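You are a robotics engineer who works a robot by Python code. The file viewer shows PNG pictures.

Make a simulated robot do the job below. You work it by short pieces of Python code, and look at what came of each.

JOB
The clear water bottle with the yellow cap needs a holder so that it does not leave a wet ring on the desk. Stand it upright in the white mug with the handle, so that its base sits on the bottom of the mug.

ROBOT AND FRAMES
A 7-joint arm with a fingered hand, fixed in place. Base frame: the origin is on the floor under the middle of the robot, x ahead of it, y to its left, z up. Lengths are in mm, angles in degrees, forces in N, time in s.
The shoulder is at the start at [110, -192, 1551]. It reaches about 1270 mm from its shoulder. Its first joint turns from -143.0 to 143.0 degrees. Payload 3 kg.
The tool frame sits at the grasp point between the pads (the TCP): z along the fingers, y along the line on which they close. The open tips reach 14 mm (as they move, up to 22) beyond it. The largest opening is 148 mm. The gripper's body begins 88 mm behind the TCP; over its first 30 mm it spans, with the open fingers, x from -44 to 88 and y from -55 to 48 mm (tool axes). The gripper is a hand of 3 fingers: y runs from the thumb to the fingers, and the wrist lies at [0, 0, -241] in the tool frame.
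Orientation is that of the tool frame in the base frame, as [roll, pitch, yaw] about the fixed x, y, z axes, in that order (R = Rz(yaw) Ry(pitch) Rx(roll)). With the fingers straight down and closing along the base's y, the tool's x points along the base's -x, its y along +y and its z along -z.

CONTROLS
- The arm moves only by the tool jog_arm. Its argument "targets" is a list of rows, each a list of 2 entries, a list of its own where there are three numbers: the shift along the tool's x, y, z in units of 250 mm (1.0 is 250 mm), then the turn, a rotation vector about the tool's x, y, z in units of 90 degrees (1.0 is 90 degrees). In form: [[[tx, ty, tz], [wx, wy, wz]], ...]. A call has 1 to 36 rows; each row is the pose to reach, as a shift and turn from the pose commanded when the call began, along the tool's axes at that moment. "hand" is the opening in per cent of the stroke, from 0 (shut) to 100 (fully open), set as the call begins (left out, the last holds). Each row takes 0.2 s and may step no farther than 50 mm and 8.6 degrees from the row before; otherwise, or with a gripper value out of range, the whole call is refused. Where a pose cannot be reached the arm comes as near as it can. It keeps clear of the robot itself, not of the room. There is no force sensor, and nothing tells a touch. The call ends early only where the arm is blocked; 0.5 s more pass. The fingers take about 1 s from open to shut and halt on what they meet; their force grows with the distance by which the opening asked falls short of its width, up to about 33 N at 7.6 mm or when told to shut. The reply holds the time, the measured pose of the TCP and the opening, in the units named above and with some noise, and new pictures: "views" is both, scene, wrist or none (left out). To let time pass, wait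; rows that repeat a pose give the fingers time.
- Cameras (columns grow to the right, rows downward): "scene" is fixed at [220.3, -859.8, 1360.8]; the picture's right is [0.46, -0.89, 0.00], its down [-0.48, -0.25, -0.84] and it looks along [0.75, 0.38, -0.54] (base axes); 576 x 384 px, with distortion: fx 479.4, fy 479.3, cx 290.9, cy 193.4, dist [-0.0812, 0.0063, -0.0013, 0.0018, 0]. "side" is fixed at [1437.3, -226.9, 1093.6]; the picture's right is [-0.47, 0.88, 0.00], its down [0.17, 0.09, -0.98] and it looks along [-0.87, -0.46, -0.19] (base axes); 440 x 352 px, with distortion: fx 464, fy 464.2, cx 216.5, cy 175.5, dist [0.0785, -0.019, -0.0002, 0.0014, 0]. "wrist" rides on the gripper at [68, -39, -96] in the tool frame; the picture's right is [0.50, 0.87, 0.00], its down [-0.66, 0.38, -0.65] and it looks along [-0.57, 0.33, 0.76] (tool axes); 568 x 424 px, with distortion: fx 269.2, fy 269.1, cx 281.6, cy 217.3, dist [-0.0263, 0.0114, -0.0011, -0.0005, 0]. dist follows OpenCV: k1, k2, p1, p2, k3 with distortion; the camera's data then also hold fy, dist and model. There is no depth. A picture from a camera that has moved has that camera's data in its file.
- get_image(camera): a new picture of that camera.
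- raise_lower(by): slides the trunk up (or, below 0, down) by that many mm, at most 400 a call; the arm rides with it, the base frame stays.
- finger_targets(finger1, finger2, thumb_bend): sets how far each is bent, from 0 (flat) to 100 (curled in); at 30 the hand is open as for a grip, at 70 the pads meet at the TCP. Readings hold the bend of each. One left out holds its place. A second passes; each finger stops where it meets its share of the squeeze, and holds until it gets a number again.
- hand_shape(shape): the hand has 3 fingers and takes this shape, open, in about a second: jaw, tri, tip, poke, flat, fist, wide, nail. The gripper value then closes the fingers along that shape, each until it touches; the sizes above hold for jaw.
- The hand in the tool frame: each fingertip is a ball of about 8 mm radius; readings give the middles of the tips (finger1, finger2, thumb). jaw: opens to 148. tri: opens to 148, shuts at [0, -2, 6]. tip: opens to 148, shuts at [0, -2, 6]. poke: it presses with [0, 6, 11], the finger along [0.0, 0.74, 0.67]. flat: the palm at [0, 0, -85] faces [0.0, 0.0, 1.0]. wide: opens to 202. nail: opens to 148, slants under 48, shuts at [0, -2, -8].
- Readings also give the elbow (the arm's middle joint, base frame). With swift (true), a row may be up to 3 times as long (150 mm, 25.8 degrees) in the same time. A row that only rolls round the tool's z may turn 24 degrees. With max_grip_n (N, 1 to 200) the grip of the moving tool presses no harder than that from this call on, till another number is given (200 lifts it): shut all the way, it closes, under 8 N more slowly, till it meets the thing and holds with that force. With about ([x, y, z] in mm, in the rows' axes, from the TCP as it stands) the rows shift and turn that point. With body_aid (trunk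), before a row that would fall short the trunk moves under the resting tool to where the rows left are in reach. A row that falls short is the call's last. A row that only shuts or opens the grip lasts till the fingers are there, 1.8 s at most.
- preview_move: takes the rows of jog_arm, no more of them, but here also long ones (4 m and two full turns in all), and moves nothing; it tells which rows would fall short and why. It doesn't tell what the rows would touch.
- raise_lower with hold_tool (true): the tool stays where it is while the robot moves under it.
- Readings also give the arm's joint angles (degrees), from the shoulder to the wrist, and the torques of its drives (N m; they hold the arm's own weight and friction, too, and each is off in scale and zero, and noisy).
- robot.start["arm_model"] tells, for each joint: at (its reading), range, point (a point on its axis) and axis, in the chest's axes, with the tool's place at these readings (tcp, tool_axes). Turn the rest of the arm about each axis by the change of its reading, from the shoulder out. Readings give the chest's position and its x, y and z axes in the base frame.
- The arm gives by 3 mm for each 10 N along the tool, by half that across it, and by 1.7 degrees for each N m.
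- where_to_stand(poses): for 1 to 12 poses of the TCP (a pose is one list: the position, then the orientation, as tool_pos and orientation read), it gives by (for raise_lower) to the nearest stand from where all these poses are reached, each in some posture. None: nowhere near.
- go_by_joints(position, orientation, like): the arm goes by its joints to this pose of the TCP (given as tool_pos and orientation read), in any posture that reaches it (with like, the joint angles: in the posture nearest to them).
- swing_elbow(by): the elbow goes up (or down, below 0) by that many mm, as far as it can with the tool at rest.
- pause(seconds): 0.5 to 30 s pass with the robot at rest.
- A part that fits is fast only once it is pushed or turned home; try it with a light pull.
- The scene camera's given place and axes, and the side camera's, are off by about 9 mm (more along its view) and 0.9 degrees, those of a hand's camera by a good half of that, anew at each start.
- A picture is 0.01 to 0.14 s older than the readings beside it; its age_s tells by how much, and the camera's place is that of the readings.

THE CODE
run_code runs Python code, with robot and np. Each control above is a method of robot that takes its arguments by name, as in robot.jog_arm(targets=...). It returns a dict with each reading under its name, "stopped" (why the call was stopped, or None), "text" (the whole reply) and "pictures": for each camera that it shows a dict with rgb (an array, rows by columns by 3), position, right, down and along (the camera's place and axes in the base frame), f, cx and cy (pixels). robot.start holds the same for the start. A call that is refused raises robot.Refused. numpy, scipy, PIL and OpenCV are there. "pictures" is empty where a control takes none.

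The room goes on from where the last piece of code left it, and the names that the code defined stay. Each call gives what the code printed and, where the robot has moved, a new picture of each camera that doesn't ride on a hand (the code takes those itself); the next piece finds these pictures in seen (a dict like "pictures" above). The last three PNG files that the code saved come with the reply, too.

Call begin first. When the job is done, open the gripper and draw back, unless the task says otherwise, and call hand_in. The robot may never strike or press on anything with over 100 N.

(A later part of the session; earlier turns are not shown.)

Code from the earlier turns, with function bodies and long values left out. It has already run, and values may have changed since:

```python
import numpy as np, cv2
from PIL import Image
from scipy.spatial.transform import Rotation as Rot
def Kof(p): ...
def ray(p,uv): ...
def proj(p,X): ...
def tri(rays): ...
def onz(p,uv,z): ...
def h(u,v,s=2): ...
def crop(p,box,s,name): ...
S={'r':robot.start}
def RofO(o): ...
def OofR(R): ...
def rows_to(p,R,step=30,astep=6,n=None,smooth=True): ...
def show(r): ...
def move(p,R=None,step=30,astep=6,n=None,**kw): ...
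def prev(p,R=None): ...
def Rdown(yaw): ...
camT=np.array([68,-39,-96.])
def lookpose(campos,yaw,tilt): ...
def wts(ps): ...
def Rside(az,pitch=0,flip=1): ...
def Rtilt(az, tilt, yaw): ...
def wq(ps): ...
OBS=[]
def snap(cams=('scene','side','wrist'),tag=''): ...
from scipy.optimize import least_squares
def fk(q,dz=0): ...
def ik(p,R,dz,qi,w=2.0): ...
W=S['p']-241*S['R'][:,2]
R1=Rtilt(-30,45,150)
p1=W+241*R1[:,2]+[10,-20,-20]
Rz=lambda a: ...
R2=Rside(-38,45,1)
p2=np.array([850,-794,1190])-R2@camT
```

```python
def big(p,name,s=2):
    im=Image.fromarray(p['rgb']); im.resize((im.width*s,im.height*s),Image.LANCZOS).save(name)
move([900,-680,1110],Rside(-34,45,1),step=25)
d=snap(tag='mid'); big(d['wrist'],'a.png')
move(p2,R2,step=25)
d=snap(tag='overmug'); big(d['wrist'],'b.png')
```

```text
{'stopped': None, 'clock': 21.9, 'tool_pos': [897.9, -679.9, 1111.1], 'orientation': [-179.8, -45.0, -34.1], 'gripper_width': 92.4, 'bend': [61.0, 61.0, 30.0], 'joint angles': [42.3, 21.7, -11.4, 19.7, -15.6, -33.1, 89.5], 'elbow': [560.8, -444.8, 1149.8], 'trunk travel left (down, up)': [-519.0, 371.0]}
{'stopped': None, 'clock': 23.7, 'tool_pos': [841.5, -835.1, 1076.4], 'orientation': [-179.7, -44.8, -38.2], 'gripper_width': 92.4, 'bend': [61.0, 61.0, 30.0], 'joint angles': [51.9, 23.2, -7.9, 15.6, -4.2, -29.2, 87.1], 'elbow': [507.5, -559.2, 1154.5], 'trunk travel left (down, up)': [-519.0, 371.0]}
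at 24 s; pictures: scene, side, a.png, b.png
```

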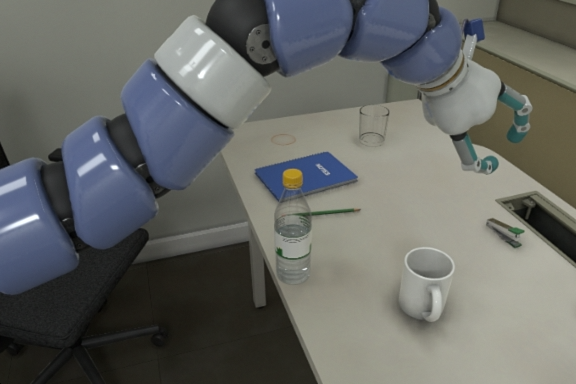

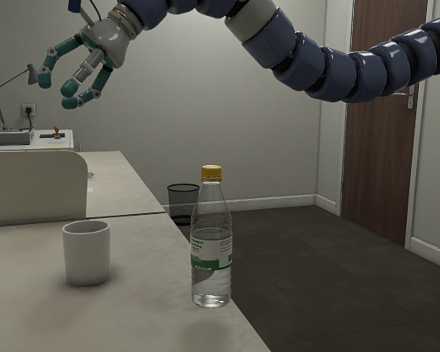

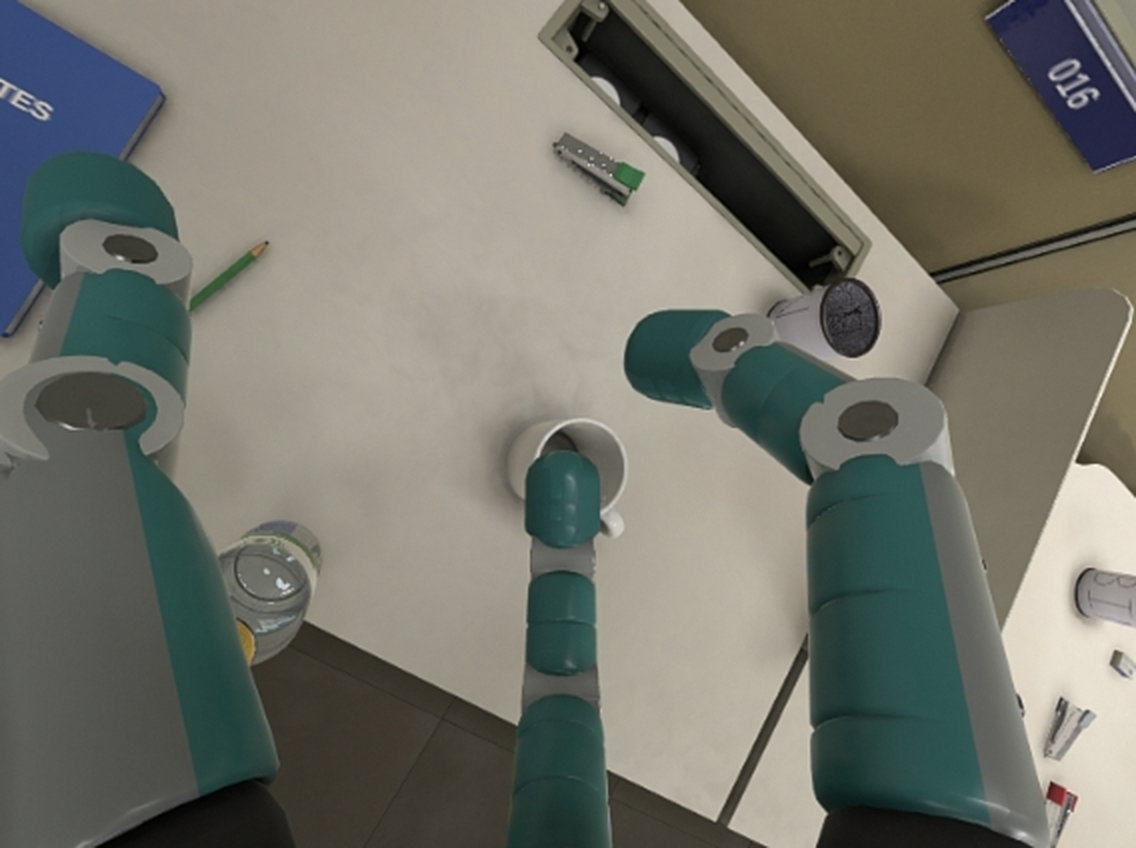

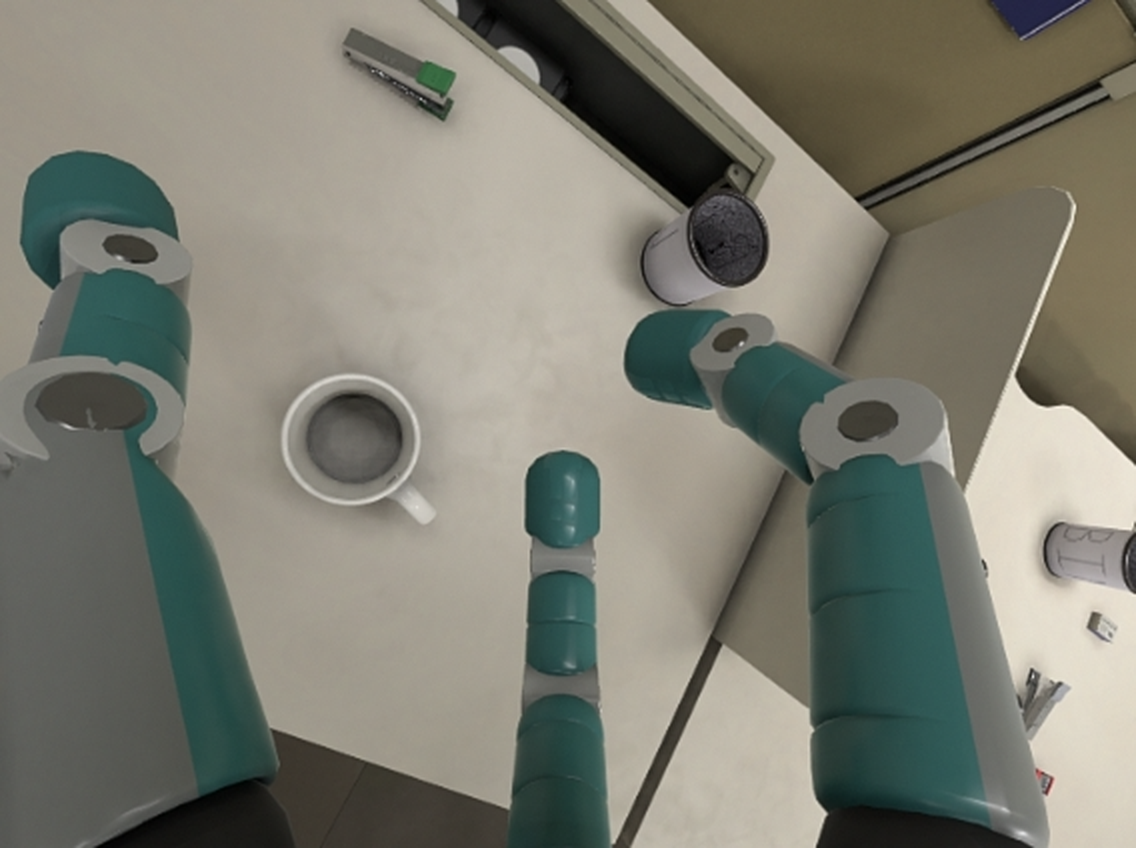

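```python
r=robot.raise_lower(by=-100); S['r']=r; show(r)
S['p']=np.array(r['tool_pos']);S['R']=RofO(r['orientation'])
move(p2+[0,0,-135],R2,step=15)
d=snap(tag='mugclose'); big(d['wrist'],'a.png')
```

```text
{'stopped': None, 'clock': 25.6, 'tool_pos': [841.3, -835.0, 974.6], 'orientation': [-179.8, -44.9, -38.1], 'gripper_width': 92.4, 'bend': [61.0, 61.0, 30.0], 'joint angles': [54.6, 23.3, -10.0, 15.3, -6.2, -28.9, 87.2], 'elbow': [505.1, -556.4, 1054.0], 'trunk travel left (down, up)': [-419.0, 471.0]}
{'stopped': None, 'clock': 27.4, 'tool_pos': [840.8, -838.5, 939.3], 'orientation': [-179.8, -45.3, -38.0], 'gripper_width': 92.4, 'bend': [61.0, 61.0, 30.0], 'joint angles': [54.0, 22.4, -9.5, 15.2, -6.3, -27.7, 86.6], 'elbow': [501.9, -556.0, 1031.3], 'trunk travel left (down, up)': [-419.0, 471.0]}
at 27 s; pictures: scene, side, a.png
```

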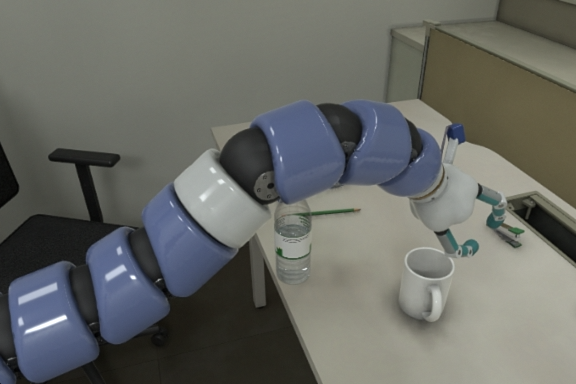

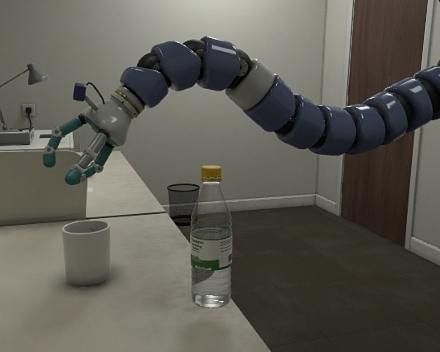

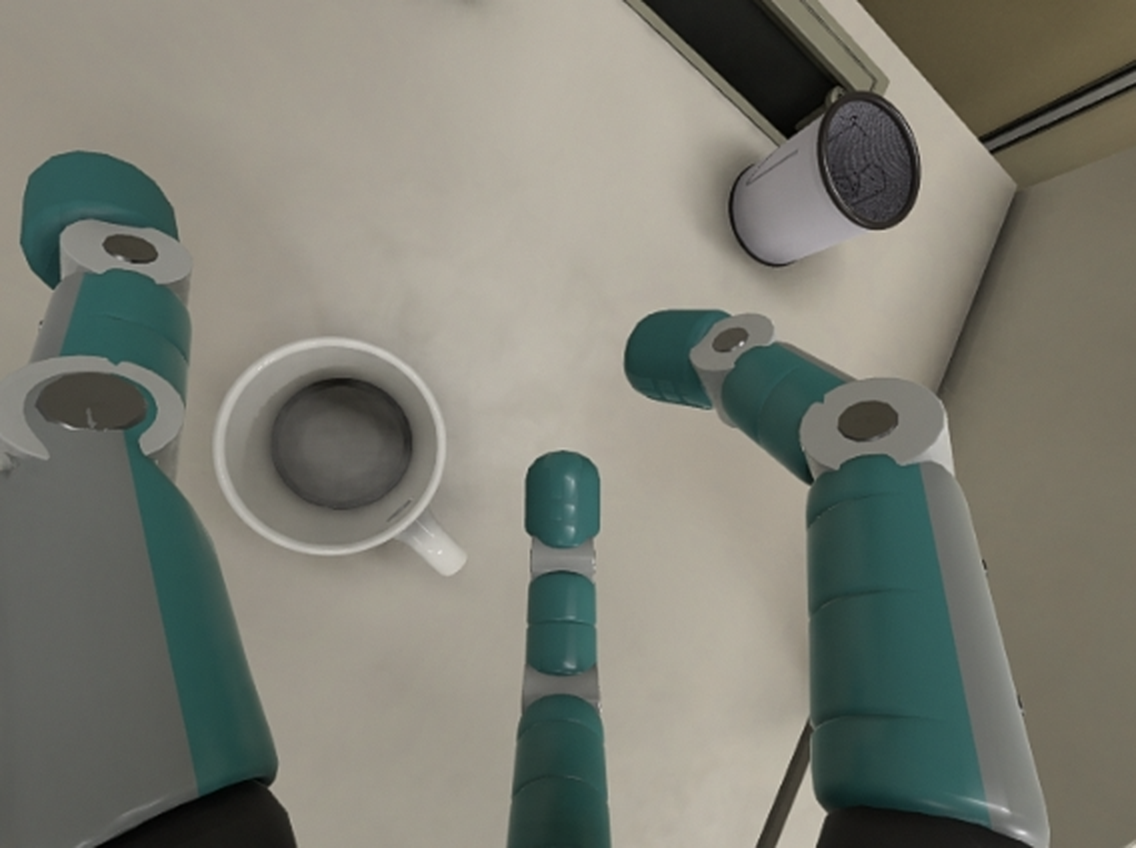

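```python
R3=Rside(-38,25,1)
p3=np.array([790,-770,965.]); prev(p3,R3)
move(p3,R3,step=15,astep=3)
d=snap(tag='mug3'); big(d['wrist'],'a.png')
R4=Rside(-38,12,1)
p4=np.array([760,-760,960.]); prev(p4,R4)
```

```text
every row is in reach
fingertips at the last pose, as now bent (base frame): [[794.0, -789.0, 983.0], [779.0, -778.0, 943.0], [848.0, -699.0, 964.0]]
{'stopped': None, 'clock': 29.2, 'tool_pos': [789.0, -771.2, 966.3], 'orientation': [179.4, -64.8, -37.1], 'gripper_width': 92.4, 'bend': [61.0, 61.0, 30.0], 'joint angles': [48.6, 14.0, -9.9, 25.5, -8.7, -26.6, 79.0], 'elbow': [460.3, -454.6, 913.4], 'trunk travel left (down, up)': [-419.0, 471.0]}
every row is in reach
fingertips at the last pose, as now bent (base frame): [[761.0, -776.0, 981.0], [754.0, -771.0, 938.0], [818.0, -689.0, 960.0]]
at 29 s; pictures: scene, side, a.png
```

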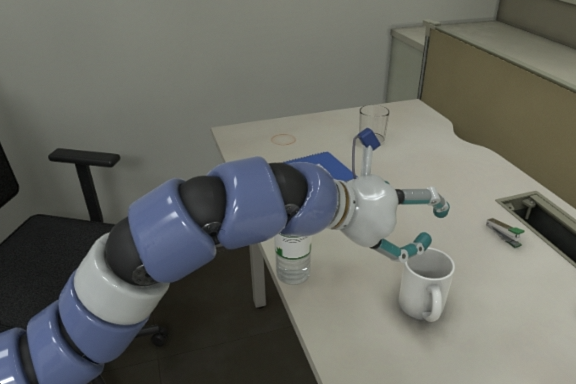

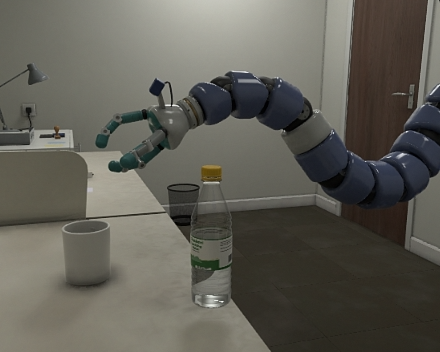

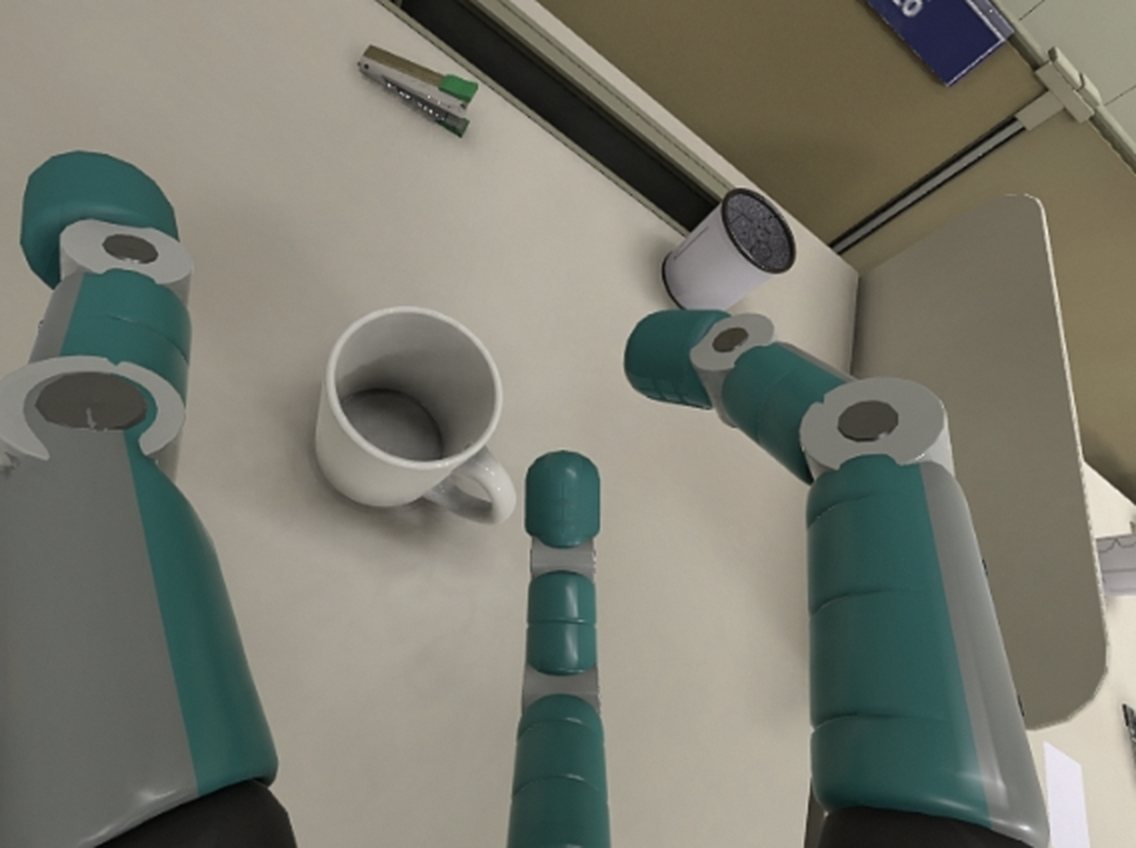

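```python
move([790,-770,1075],R3,step=20)
R5=Rside(-35,25,1)
p5=np.array([770,-570,1075.]); prev(p5,R5)
move(p5,R5,step=20)
d=snap(tag='bot1'); big(d['wrist'],'a.png')
p6=np.array([722,-522,1000.]); prev(p6,Rside(-35,20,1))
```

```text
{'stopped': None, 'clock': 30.9, 'tool_pos': [790.4, -769.9, 1075.6], 'orientation': [179.1, -64.9, -37.1], 'gripper_width': 92.4, 'bend': [61.0, 61.0, 30.0], 'joint angles': [48.3, 17.5, -10.0, 26.0, -10.3, -30.6, 80.6], 'elbow': [482.2, -479.5, 996.4], 'trunk travel left (down, up)': [-419.0, 471.0]}
every row is in reach
fingertips at the last pose, as now bent (base frame): [[775.0, -588.0, 1092.0], [760.0, -578.0, 1052.0], [824.0, -496.0, 1074.0]]
{'stopped': None, 'clock': 33.5, 'tool_pos': [770.2, -570.4, 1075.2], 'orientation': [-179.9, -65.1, -35.0], 'gripper_width': 92.4, 'bend': [61.0, 61.0, 30.0], 'joint angles': [25.4, 13.5, -6.1, 34.2, -21.1, -36.6, 81.3], 'elbow': [495.5, -327.1, 957.1], 'trunk travel left (down, up)': [-419.0, 471.0]}
would fall short: row 3 (row 3: joint 4 at its end (1 is at the shoulder); short by 16.0 mm and 1.0 degrees; the last pose is in reach with the trunk moved by 50.0 mm; with body_aid the robot looks for a place from which the rows are in reach)
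fingertips at the last pose, as now bent (base frame): [[726.0, -540.0, 1018.0], [713.0, -531.0, 977.0], [776.0, -448.0, 999.0]]
at 34 s; pictures: scene, side, a.png
```

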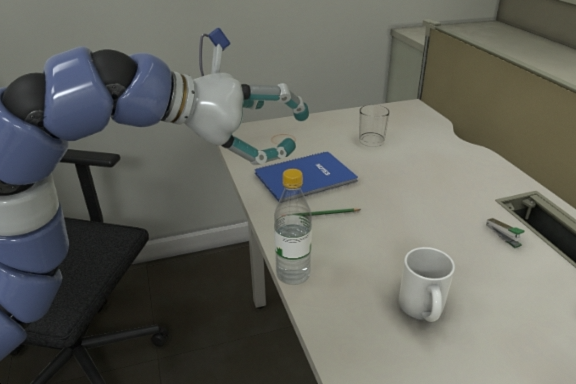

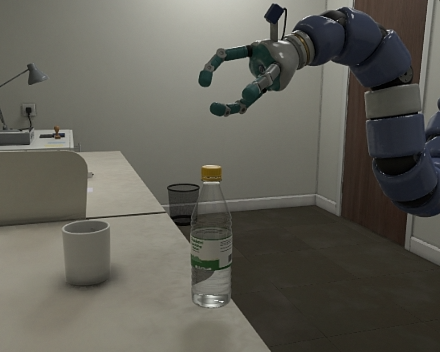

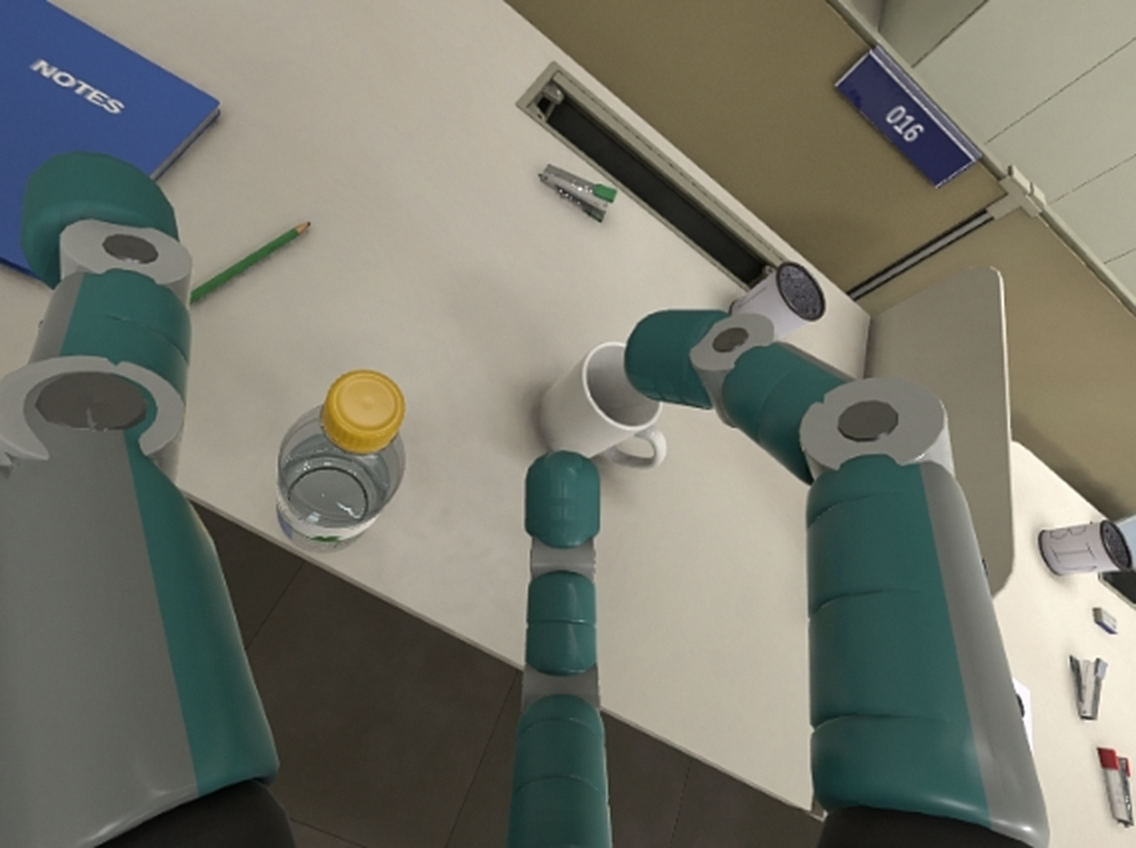

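```python
print([ (i,o['tag']) for i,o in enumerate(OBS)])
T={o['tag']:o for o in OBS}
# hand-picked points (2x picture coordinates)
feat={
 'pencil':{'start':(234,297),'mid':(268,242),'bot1':(310,223),'scene':(721,420)},
 'nbA':{'start':(265,410),'mid':(163,93),'bot1':(219,104),'scene':(715,353)},
 'box1':{'mid':(538,37),'bot1':(517,104),'scene':(990,400)},
 'box2':{'mid':(872,243),'overmug':(775,158),'mugclose':(889,85)},
 'deskc':{'mid':(959,310),'overmug':(889,235),'mugclose':(1017,188),'mug3':(860,275),'bot1':(871,318)},
 'ring':{'start':(459,547),'scene':(566,279),'lean':(1024,174)},
 'stg':{'mid':(630,176),'overmug':(436,77),'mug3':(458,88),'bot1':(604,191),'scene':(1033,461)},
 'sign':{'mid':(1097,172),'overmug':(1024,39),'mug3':(950,85),'bot1':(938,186)},
}
def cam_of(v): return T['start'][v] if v in('scene','side') else T[v]['wrist']
for k,f in feat.items():
    print(k,tri([ray(cam_of(v),h(*uv)) for v,uv in f.items()]))
from scipy.ndimage import map_coordinates, gaussian_filter
def circ(c,r,n=72):
    a=np.arange(n)*2*np.pi/n; return np.array(c)+r*np.stack([np.cos(a),np.sin(a),0*a],1)
print(tri([ray(cam_of('overmug'),h(351,439)),ray(cam_of('mugclose'),h(330,446)),ray(cam_of('mug3'),h(414,388))]))
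print(tri([ray(cam_of('start'),h(180,50)),ray(cam_of('bot1'),h(367,402))]))
def tile(p,c,w,s):
    x0,y0=int(c[0]-w/2),int(c[1]-w/2)
    im=Image.fromarray(p['rgb']).crop((x0,y0,x0+w,y0+w)).resize((w*s,w*s),Image.BICUBIC)
    return np.array(im),(x0,y0)
# fingertip tiles
rows=[]
for tag in ['start','bend50','bend68','roll90','roll180','overmug','mugclose','mug3','bot1']:
    o=T[tag]; tp=np.array(o['tool_pos'])+np.array(o['fingertips'])@RofO(o['orientation']).T
    row=[]
    for c in ['scene','side']:
        for k in range(3):
            uv=proj(o[c],tp[k])[0]; im,(x0,y0)=tile(o[c],uv,30,5); im=im.copy()
            dep=(tp[k]-o[c]['position'])@o[c]['along']
            cv2.circle(im,(int((uv[0]-x0+.5)*5),int((uv[1]-y0+.5)*5)),int(8*o[c]['f']/dep*5),(255,0,0),1)
            row.append(im)
    rows.append(np.vstack(row))
Image.fromarray(np.hstack(rows)).save('a.png')
```

```text
[(0, 'start'), (1, 'bend40'), (2, 'bend50'), (3, 'bend58'), (4, 'bend64'), (5, 'bend68'), (6, 'lean'), (7, 'roll90'), (8, 'roll180'), (9, 'mid'), (10, 'overmug'), (11, 'mugclose'), (12, 'mug3'), (13, 'bot1')]
pencil (array([1072. , -598.1,  747.8]), [4.304226708425247, 1.973273263794342, 3.11323851452884, 1.1988191612890027])
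nbA (array([1179.9, -549.4,  761.1]), [5.214591094845777, 4.268351536865215, 2.7084819182141326, 2.2752151375506795])
box1 (array([1238.3, -863.2,  754.3]), [1.3193117283197102, 1.453524874147981, 1.4548906571929858])
box2 (array([ 1018.2, -1257.1,   747.6]), [1.3119673780419503, 0.7271504531908671, 0.6301897192969084])
deskc (array([  917.8, -1407.1,   743.9]), [1.1930209883129819, 2.035675768922653, 2.6390375868085587, 0.8579106708500404, 4.474858466994161])
ring (array([1300.5, -281.3,  750.6]), [3.3096725824207263, 2.6920685943969667, 2.109135503242361])
stg (array([1096.5, -915.9,  780.3]), [0.44616049350843695, 1.5375391565831051, 1.8066784996199938, 0.33383711992689163, 3.347278512932723])
sign (array([ 1024.5, -1370.7,   915.2]), [1.2884998111876773, 1.242951102821724, 0.8615365501716223, 1.7276742711531927])
(array([ 849.3, -784.8,  839.2]), [1.8237332399875814, 1.6607588618604938, 0.1837074978842157])
(array([ 826.2, -558.6,  953.5]), [0.4564376456413404, 0.4564376456414618])
at 34 s; pictures: a.png
```

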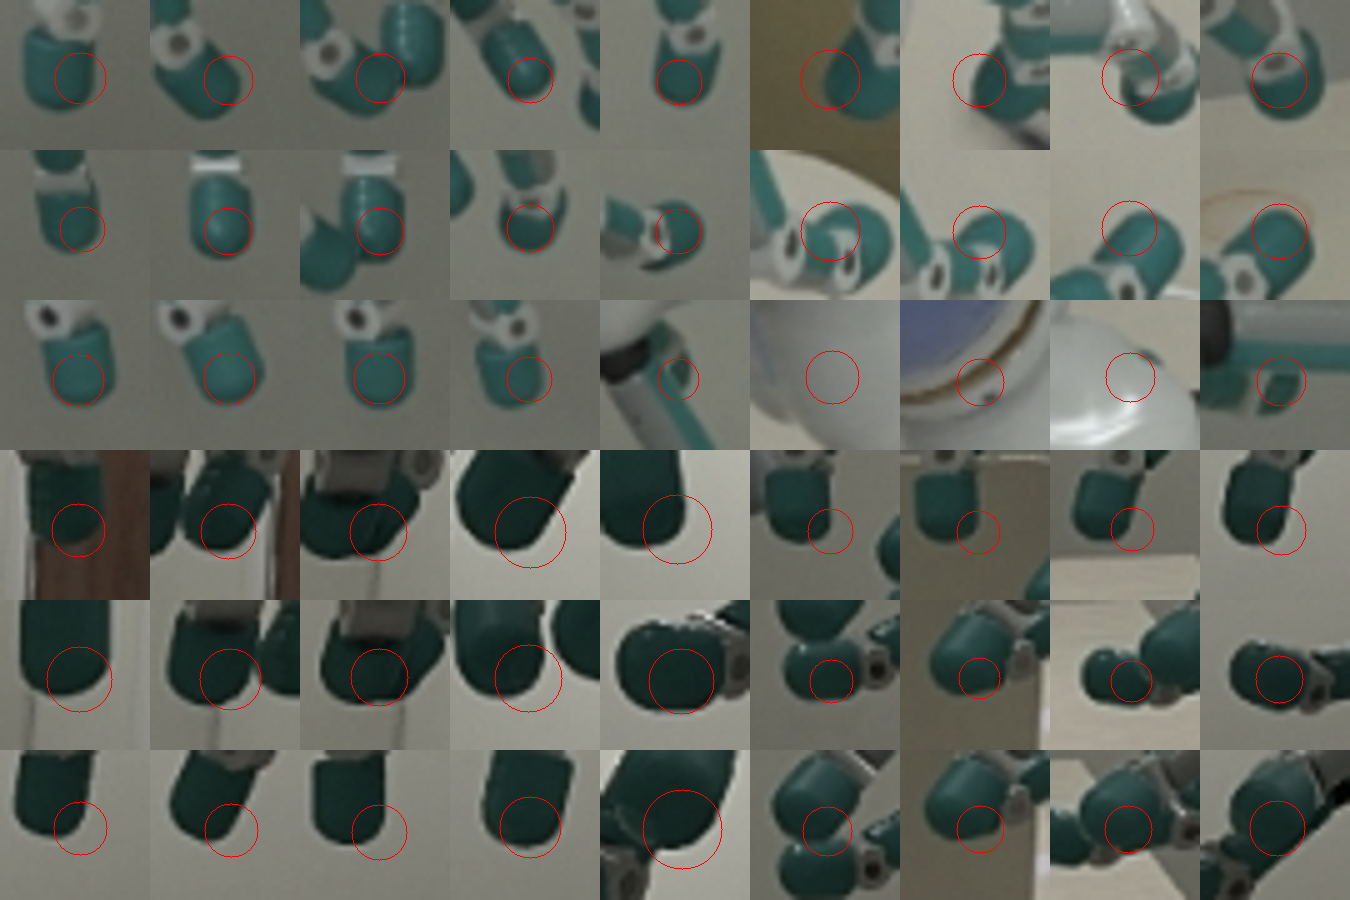

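```python
def adj(p,d):
    # d: 3 rot (deg, camera axes), 3 shift (mm, camera axes)
    M=np.stack([p['right'],p['down'],p['along']],1); U,_,Vt=np.linalg.svd(M); M=U@Vt
    M2=M@Rot.from_rotvec(np.radians(d[:3])).as_matrix()
    q=dict(p); q['right'],q['down'],q['along']=M2.T; q['position']=p['position']+M@d[3:6]; return q
def h5(u,v,o): return (o[0]+(u+.5)/5-.5,o[1]+(v+.5)/5-.5)
def bb2(l,r,t,b): return np.array([h(l,0)[0],h(r,0)[0],h(0,t)[1],h(0,b)[1]])
def bb5(l,r,t,b,o): return np.array([h5(l,0,o)[0],h5(r,0,o)[0],h5(0,t,o)[1],h5(0,b,o)[1]])
oS,oD=(250,150),(40,150)
rimbb={'overmug':bb2(282,421,373,505),'mugclose':bb2(214,447,337,555),'mug3':bb2(326,503,307,470),'scene':bb5(773,1024,484,653,oS),'side':bb5(109,350,351,422,oD)}
capbb={'bot1':bb2(322,405,370,453),'start':bb2(135,255,np.nan,105),'scene':bb5(163,264,92,195,oS),'side':bb5(807,909,73,157,oD)}
botbb={'overmug':bb2(306,403,394,483),'mugclose':bb2(271,413,378,510)}
# fingertip visual centres (tile coords minus circle centre, in px of the picture)
tipobs=[('start','scene',0,(-20,0)),('start','scene',1,(-12,-4)),('start','scene',2,(3,-5)),('start','side',0,(-13,-16)),('start','side',1,(-14,-20)),('start','side',2,(-28,-18)),
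 ('overmug','side',0,(-33,-17)),('mugclose','side',0,(-31,-18)),('mug3','side',0,(-31,-16)),('bot1','side',0,(-26,-14)),('roll180','side',0,(-32,-20)),('roll90','side',2,(0,-12))]
views=['start','lean','mid','overmug','mugclose','mug3','bot1']
names=list(feat)
X0=np.concatenate([tri([ray(cam_of(v),h(*uv)) for v,uv in feat[k].items()])[0] for k in names])
def unpack(x):
    d={'w':x[0:6],'scene':x[6:12],'side':x[12:18],'rim':x[18:22],'cap':x[22:27],'bot':x[27:29]}
    d['pv']=x[29:29+6*len(views)].reshape(-1,6); d['X']=x[29+6*len(views):].reshape(-1,3); return d
def cams(d):
    C={v:adj(cam_of(v),d['w']+d['pv'][i]) for i,v in enumerate(views)}
    C['scene']=adj(cam_of('scene'),d['scene']);C['side']=adj(cam_of('side'),d['side']);return C
def bbox(p,X):
    u=proj(p,X); return np.array([u[:,0].min(),u[:,0].max(),u[:,1].min(),u[:,1].max()])
def res(x):
    d=unpack(x);C=cams(d);r=[]
    for i,k in enumerate(names):
        for v,uv in feat[k].items(): r+=list((proj(C[v],d['X'][i])[0]-h(*uv))/0.7)
    for v,b in rimbb.items(): r+=list((bbox(C[v],circ(d['rim'][:3],d['rim'][3]))-b)/0.4)
    for v,b in botbb.items(): r+=list((bbox(C[v],circ([d['rim'][0],d['rim'][1],d['bot'][0]],d['bot'][1]))-b)/0.6)
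    c=d['cap']
    for v,b in capbb.items():
        X=np.vstack([circ(c[:3],c[3]-1),circ(c[:3]-[0,0,1.5],c[3]),circ(c[:3]-[0,0,c[4]],c[3])])
        r+=list(np.nan_to_num((bbox(C[v],X)-b)/0.5))
    for tag,cn,k,off in tipobs:
        o=T[tag]; tp=np.array(o['tool_pos'])+RofO(o['orientation'])@np.array(o['fingertips'][k])
        r+=list((proj(C[cn],tp)[0]-proj(o[cn],tp)[0]-np.array(off)/5)/2.5)
    r+=list(d['w']/[.35,.35,.35,3,3,4])+list(d['scene']/[.6,.6,.6,5,5,9])+list(d['side']/[.6,.6,.6,5,5,9])
    r+=list((d['pv']/[.12,.12,.12,.6,.6,.6]).ravel())
    return np.array(r)
x0=np.r_[np.zeros(18),849,-785,840,41,825,-558,957,15.5,20,755,35,np.zeros(6*len(views)),X0]
sol=least_squares(res,x0,loss='soft_l1',f_scale=1.5); D=unpack(sol.x); C=cams(D)
np.set_printoptions(precision=2,suppress=True)
for k in D: print(k,D[k])
cov=np.linalg.inv(sol.jac.T@sol.jac); print('sd',np.sqrt(np.diag(cov))[:29]); print(np.sqrt(np.mean(sol.fun**2)),np.abs(sol.fun).max())
```

```text
w [ 0.21 -0.33 -0.23  0.87 -0.05 -1.73]
scene [ 0.08  0.16  0.36 -1.72 -1.79 16.  ]
side [-0.39  0.45  0.1   0.06  0.03  3.83]
rim [ 849.76 -785.92  843.75   39.87]
cap [ 821.86 -554.51  965.29   15.47   19.62]
bot [768.69  33.08]
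pv [[ 0.03  0.08  0.01  0.26 -0.08 -0.07]
 [-0.   -0.06 -0.03 -0.11 -0.03  0.08]
 [-0.02 -0.05  0.02 -0.13  0.12 -0.21]
 [ 0.08 -0.01  0.06 -0.26 -0.37 -0.22]
 [-0.06  0.03 -0.05  0.15  0.48  0.05]
 [-0.01 -0.01  0.01  0.21 -0.15  0.18]
 [ 0.01 -0.01 -0.06 -0.08  0.05  0.14]]
X [[ 1071.02  -596.29   752.04]
 [ 1180.5   -547.81   762.21]
 [ 1243.3   -859.43   752.27]
 [ 1023.21 -1258.23   744.35]
 [  922.63 -1398.61   746.21]
 [ 1291.5   -287.98   756.84]
 [ 1099.61  -912.37   780.49]
 [ 1028.59 -1365.58   915.53]]
sd [ 0.13  0.12  0.17  1.11  0.79  1.39  0.23  0.17  0.2   2.57  3.19  3.08
  0.29  0.29  0.25  3.72  3.5   3.42  0.92  0.83  1.36  0.23  0.79  0.6
  1.11  0.23  0.88 10.2   1.09]
0.4841488726231485 1.77756242902634
at 34 s; pictures: none, as the robot has not moved
```

```python
MUG=D['rim'][:2].copy(); BOT=D['cap'][:2].copy(); RIMZ=D['rim'][2]
def overlay(p,box,s,curves,gain=1):
    im=np.array(Image.fromarray(p['rgb']).crop(box).resize(((box[2]-box[0])*s,(box[3]-box[1])*s),Image.BICUBIC))
    im=np.clip(im.astype(float)*gain,0,255).astype(np.uint8)
    for X,col in curves:
        u=(proj(p,X)-box[:2]+.5)*s-.5
        for a in u: cv2.circle(im,(int(round(a[0])),int(round(a[1]))),1,col,-1)
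    return im
cur=[(circ([*BOT,z],31.5,40),(255,0,0)) for z in [750,850,870,890]]+[(circ([*BOT,965.3],15.5,30),(255,0,0))]
a=overlay(C['side'],(175,155,250,315),6,cur,1.6); b=overlay(C['scene'],(255,145,330,305),6,cur,1.2)
Image.fromarray(np.hstack([a,b])).save('a.png')
cur=[(circ([*MUG,RIMZ],39.9),(255,0,0)),(circ([*MUG,RIMZ],35.5),(0,0,255)),(circ([*MUG,756],34.5),(0,160,0))]
a=overlay(C['mugclose'],(95,155,245,305),5,cur); b=overlay(C['mug3'],(135,135,285,285),5,cur)
Image.fromarray(np.hstack([a,b])).save('b.png')
```

```text
at 34 s; pictures: a.png, b.png
```

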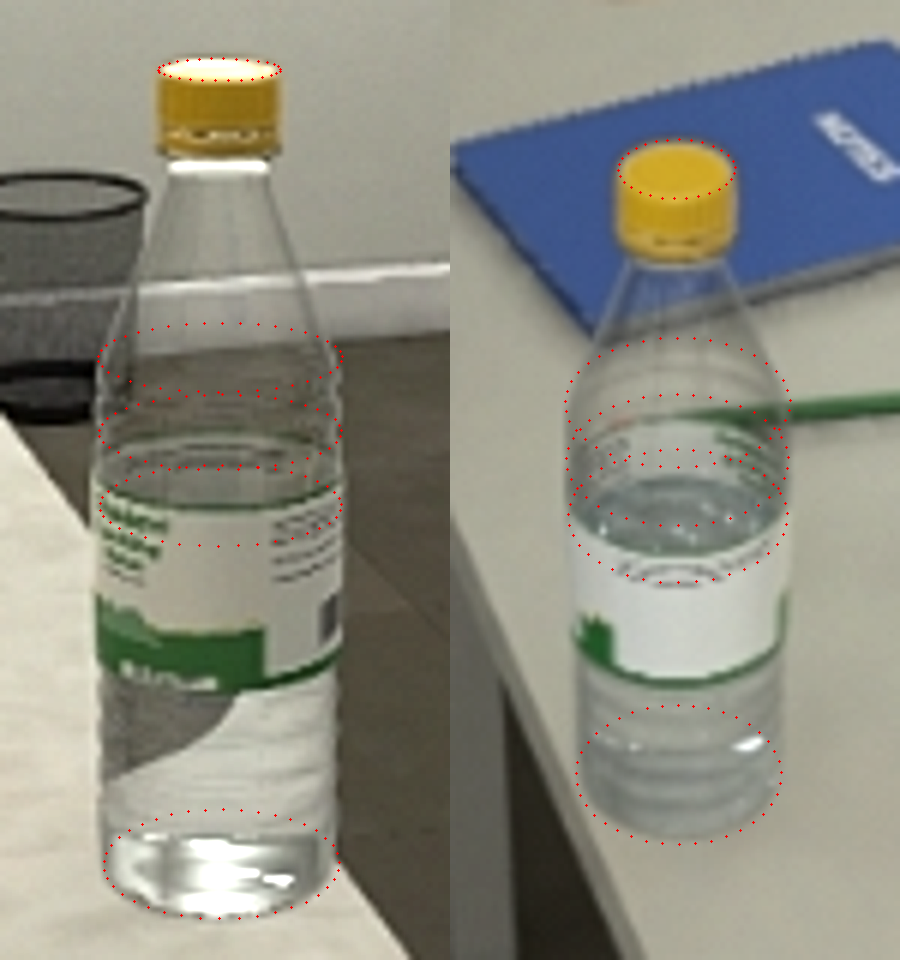

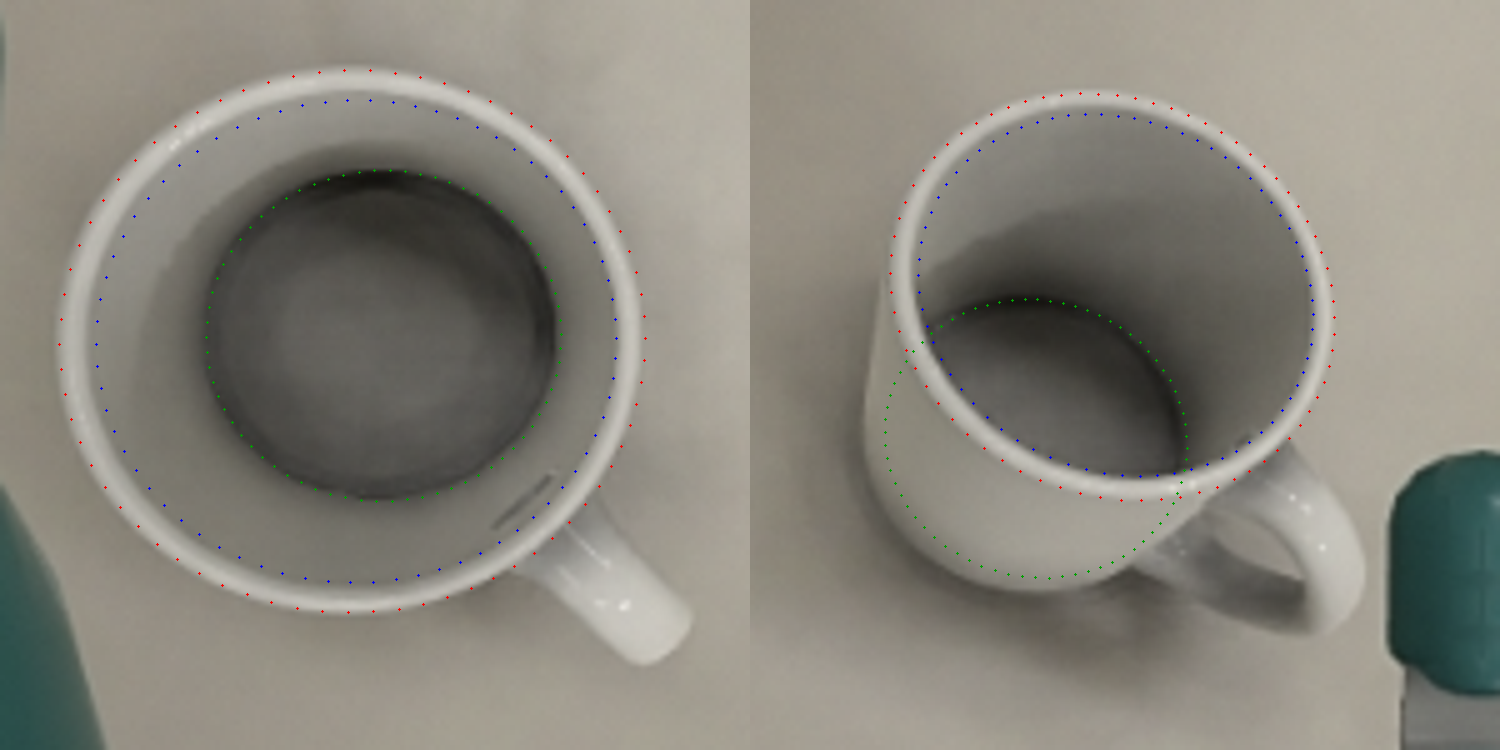

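```python
r=robot.finger_targets(finger1=60,finger2=60,thumb_bend=12); S['r']=r; print(r['fingertips'])
RG=Rside(-37,20,1)
def tcp_for(axis_xy,zc,yoff,zoff=4.0,R=None):
    R=RG if R is None else R
    # point of the bottle's axis at height zc lies at tool (0,yoff,zoff)
    return np.array([axis_xy[0],axis_xy[1],zc])-R@np.array([0,yoff,zoff])
pa=tcp_for(BOT,1030,-39); print(pa)
prev(pa,RG); prev(tcp_for(BOT,876,-39),RG)
move(pa,RG,step=12,astep=2,max_grip_n=20)
def wcam(o): return adj(o['wrist'],D['w'])
def fcam(o,c): return adj(o[c],D[c])
d=snap(tag='above')
cur=[(circ([*BOT,965.3],15.5,30),(255,0,0)),(circ([*BOT,885],32,40),(255,0,0)),(circ([*BOT,750],32,40),(0,0,255))]
Image.fromarray(overlay(wcam(d),(0,0,568,424),2,cur)).save('a.png')
```

```text
[[22.5, 13.0, 5.7], [-23.7, 13.7, 6.1], [0.1, -106.5, -7.9]]
[ 795.39 -583.39 1031.37]
every row is in reach
fingertips at the last pose, as now bent (base frame): [[798.0, -602.0, 1051.0], [786.0, -593.0, 1008.0], [853.0, -494.0, 1034.0]]
every row is in reach
fingertips at the last pose, as now bent (base frame): [[798.0, -603.0, 897.0], [786.0, -593.0, 854.0], [853.0, -495.0, 880.0]]
{'stopped': None, 'clock': 36.0, 'tool_pos': [795.6, -583.2, 1030.5], 'orientation': [180.0, -69.8, -36.7], 'gripper_width': 109.4, 'bend': [60.0, 60.0, 23.0], 'joint angles': [25.9, 11.5, -7.4, 32.5, -22.2, -30.8, 83.7], 'elbow': [485.1, -313.2, 906.7], 'trunk travel left (down, up)': [-419.0, 471.0]}
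at 36 s; pictures: scene, side, a.png
```

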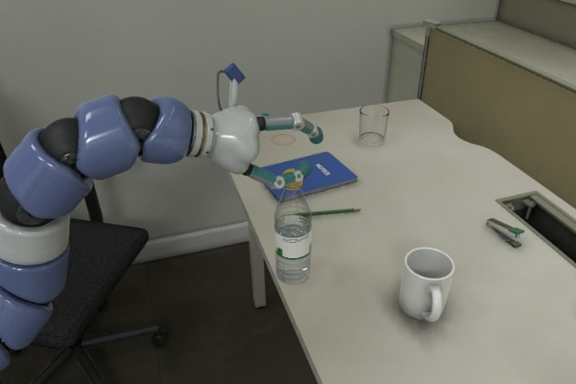

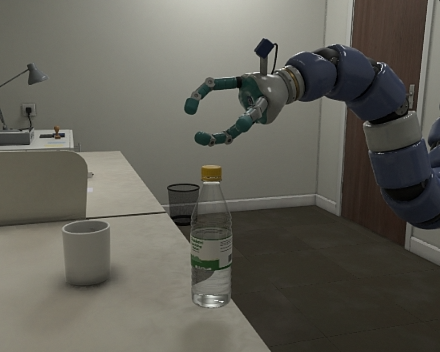

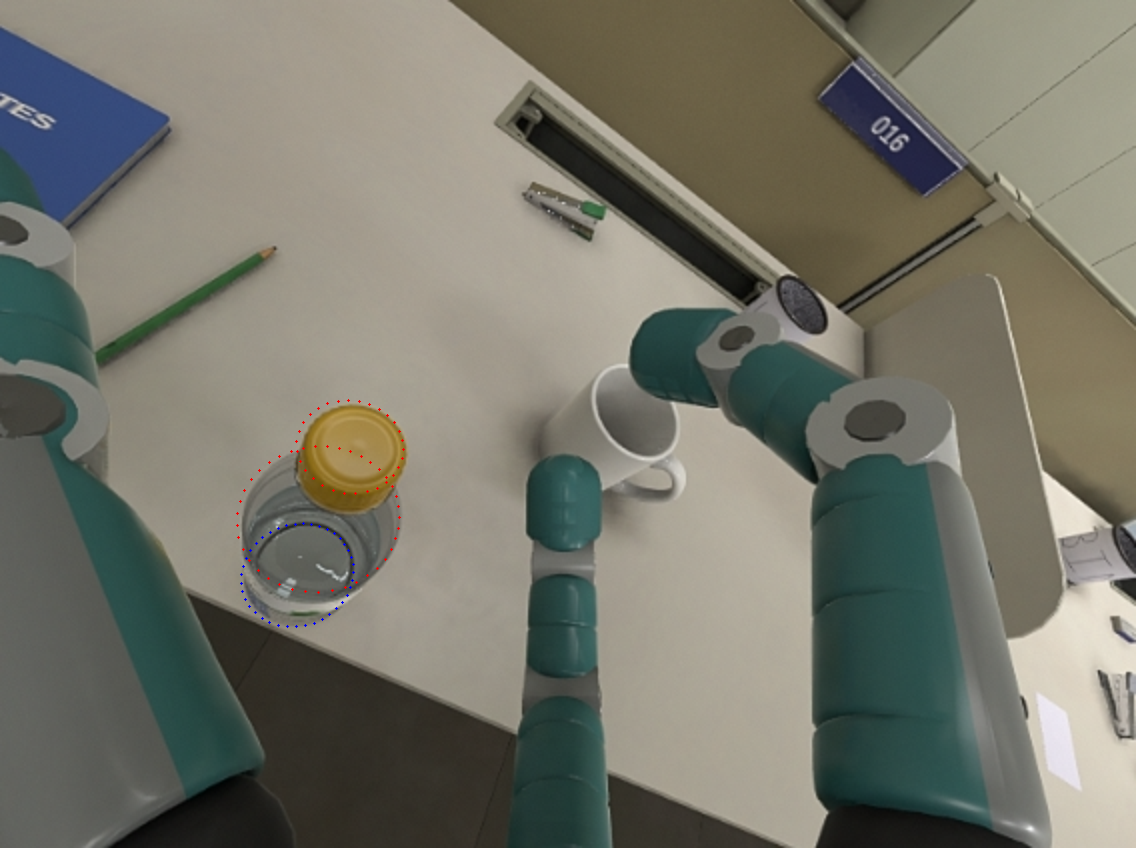

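```python
move(tcp_for(BOT,935,-39),RG,step=10)
d=snap(tag='half')
Image.fromarray(overlay(wcam(d),(0,0,568,424),2,cur)).save('a.png')
```

```text
{'stopped': None, 'clock': 38.5, 'tool_pos': [795.9, -583.2, 936.6], 'orientation': [179.9, -69.8, -36.6], 'gripper_width': 109.4, 'bend': [60.0, 60.0, 23.0], 'joint angles': [27.6, 8.4, -9.1, 31.4, -21.7, -26.1, 84.1], 'elbow': [446.4, -291.5, 846.0], 'trunk travel left (down, up)': [-419.0, 471.0]}
at 38 s; pictures: scene, side, a.png
```

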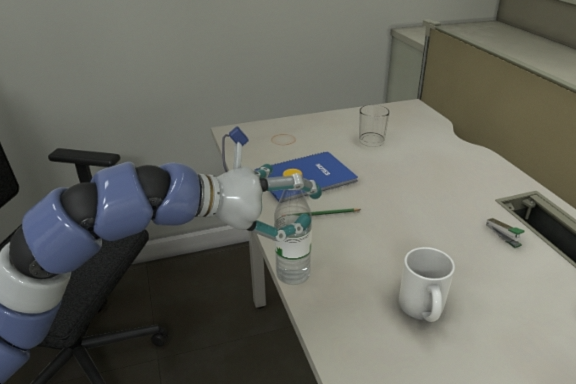

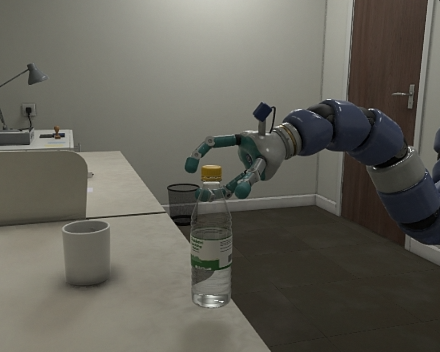

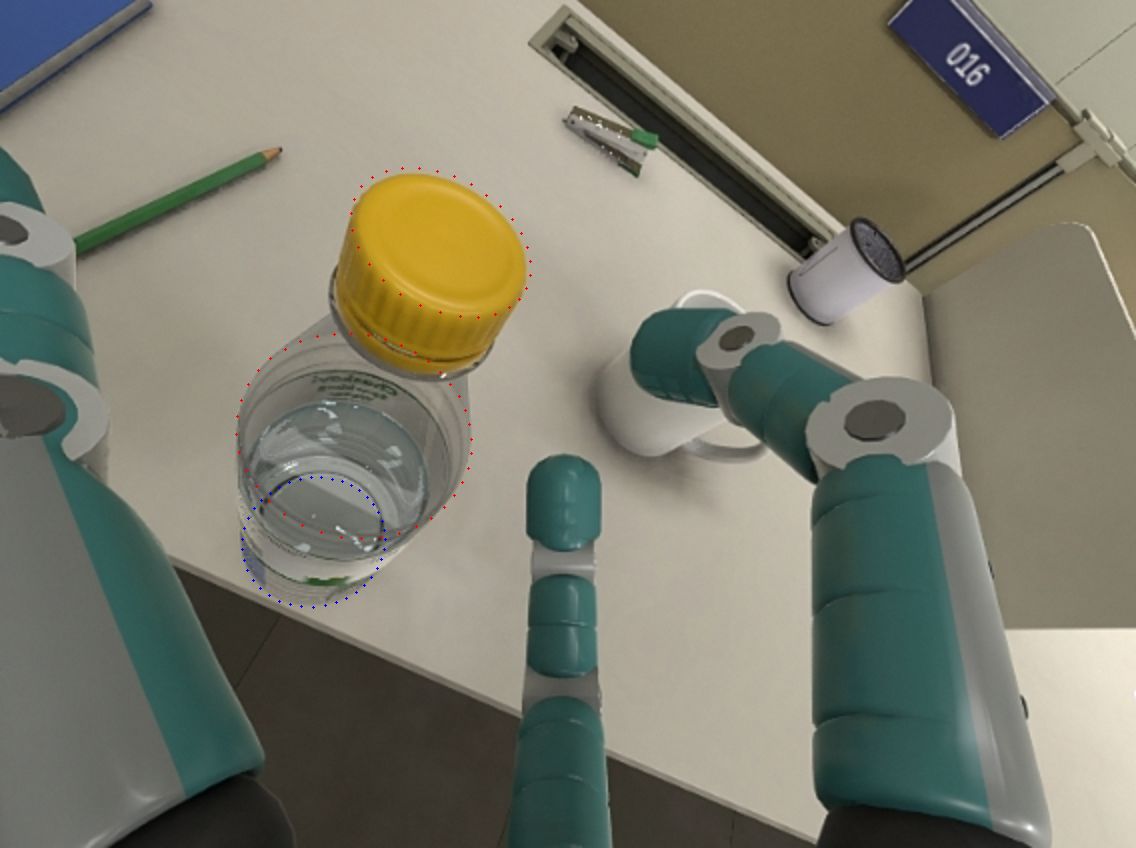

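```python
move(tcp_for(BOT,875,-39,3),RG,step=10)
move(tcp_for(BOT,875,-32,3),RG,step=4)
r=robot.finger_targets(thumb_bend=30); S['r']=r; print(r['fingertips'])
d=snap(tag='pre')
Image.fromarray(overlay(wcam(d),(0,0,568,424),2,cur)).save('a.png')
a=overlay(fcam(d,'side'),(165,140,295,315),5,cur,1.6); b=overlay(fcam(d,'scene'),(220,130,350,305),5,cur,1.2)
Image.fromarray(np.hstack([a,b])).save('b.png')
```

```text
{'stopped': None, 'clock': 40.3, 'tool_pos': [795.9, -584.1, 876.6], 'orientation': [-179.9, -70.0, -36.8], 'gripper_width': 109.4, 'bend': [60.0, 60.0, 23.0], 'joint angles': [29.4, 6.8, -10.0, 30.1, -21.1, -22.8, 84.5], 'elbow': [426.7, -281.7, 809.8], 'trunk travel left (down, up)': [-419.0, 471.0]}
{'stopped': None, 'clock': 41.2, 'tool_pos': [801.6, -578.2, 876.6], 'orientation': [-179.9, -69.9, -36.8], 'gripper_width': 109.4, 'bend': [60.0, 60.0, 23.0], 'joint angles': [28.7, 6.9, -10.2, 30.0, -22.1, -22.8, 85.0], 'elbow': [429.1, -277.5, 813.4], 'trunk travel left (down, up)': [-419.0, 471.0]}
[[22.5, 13.0, 5.7], [-23.7, 13.7, 6.1], [-0.2, -86.8, 4.4]]
at 42 s; pictures: scene, side, a.png, b.png
```

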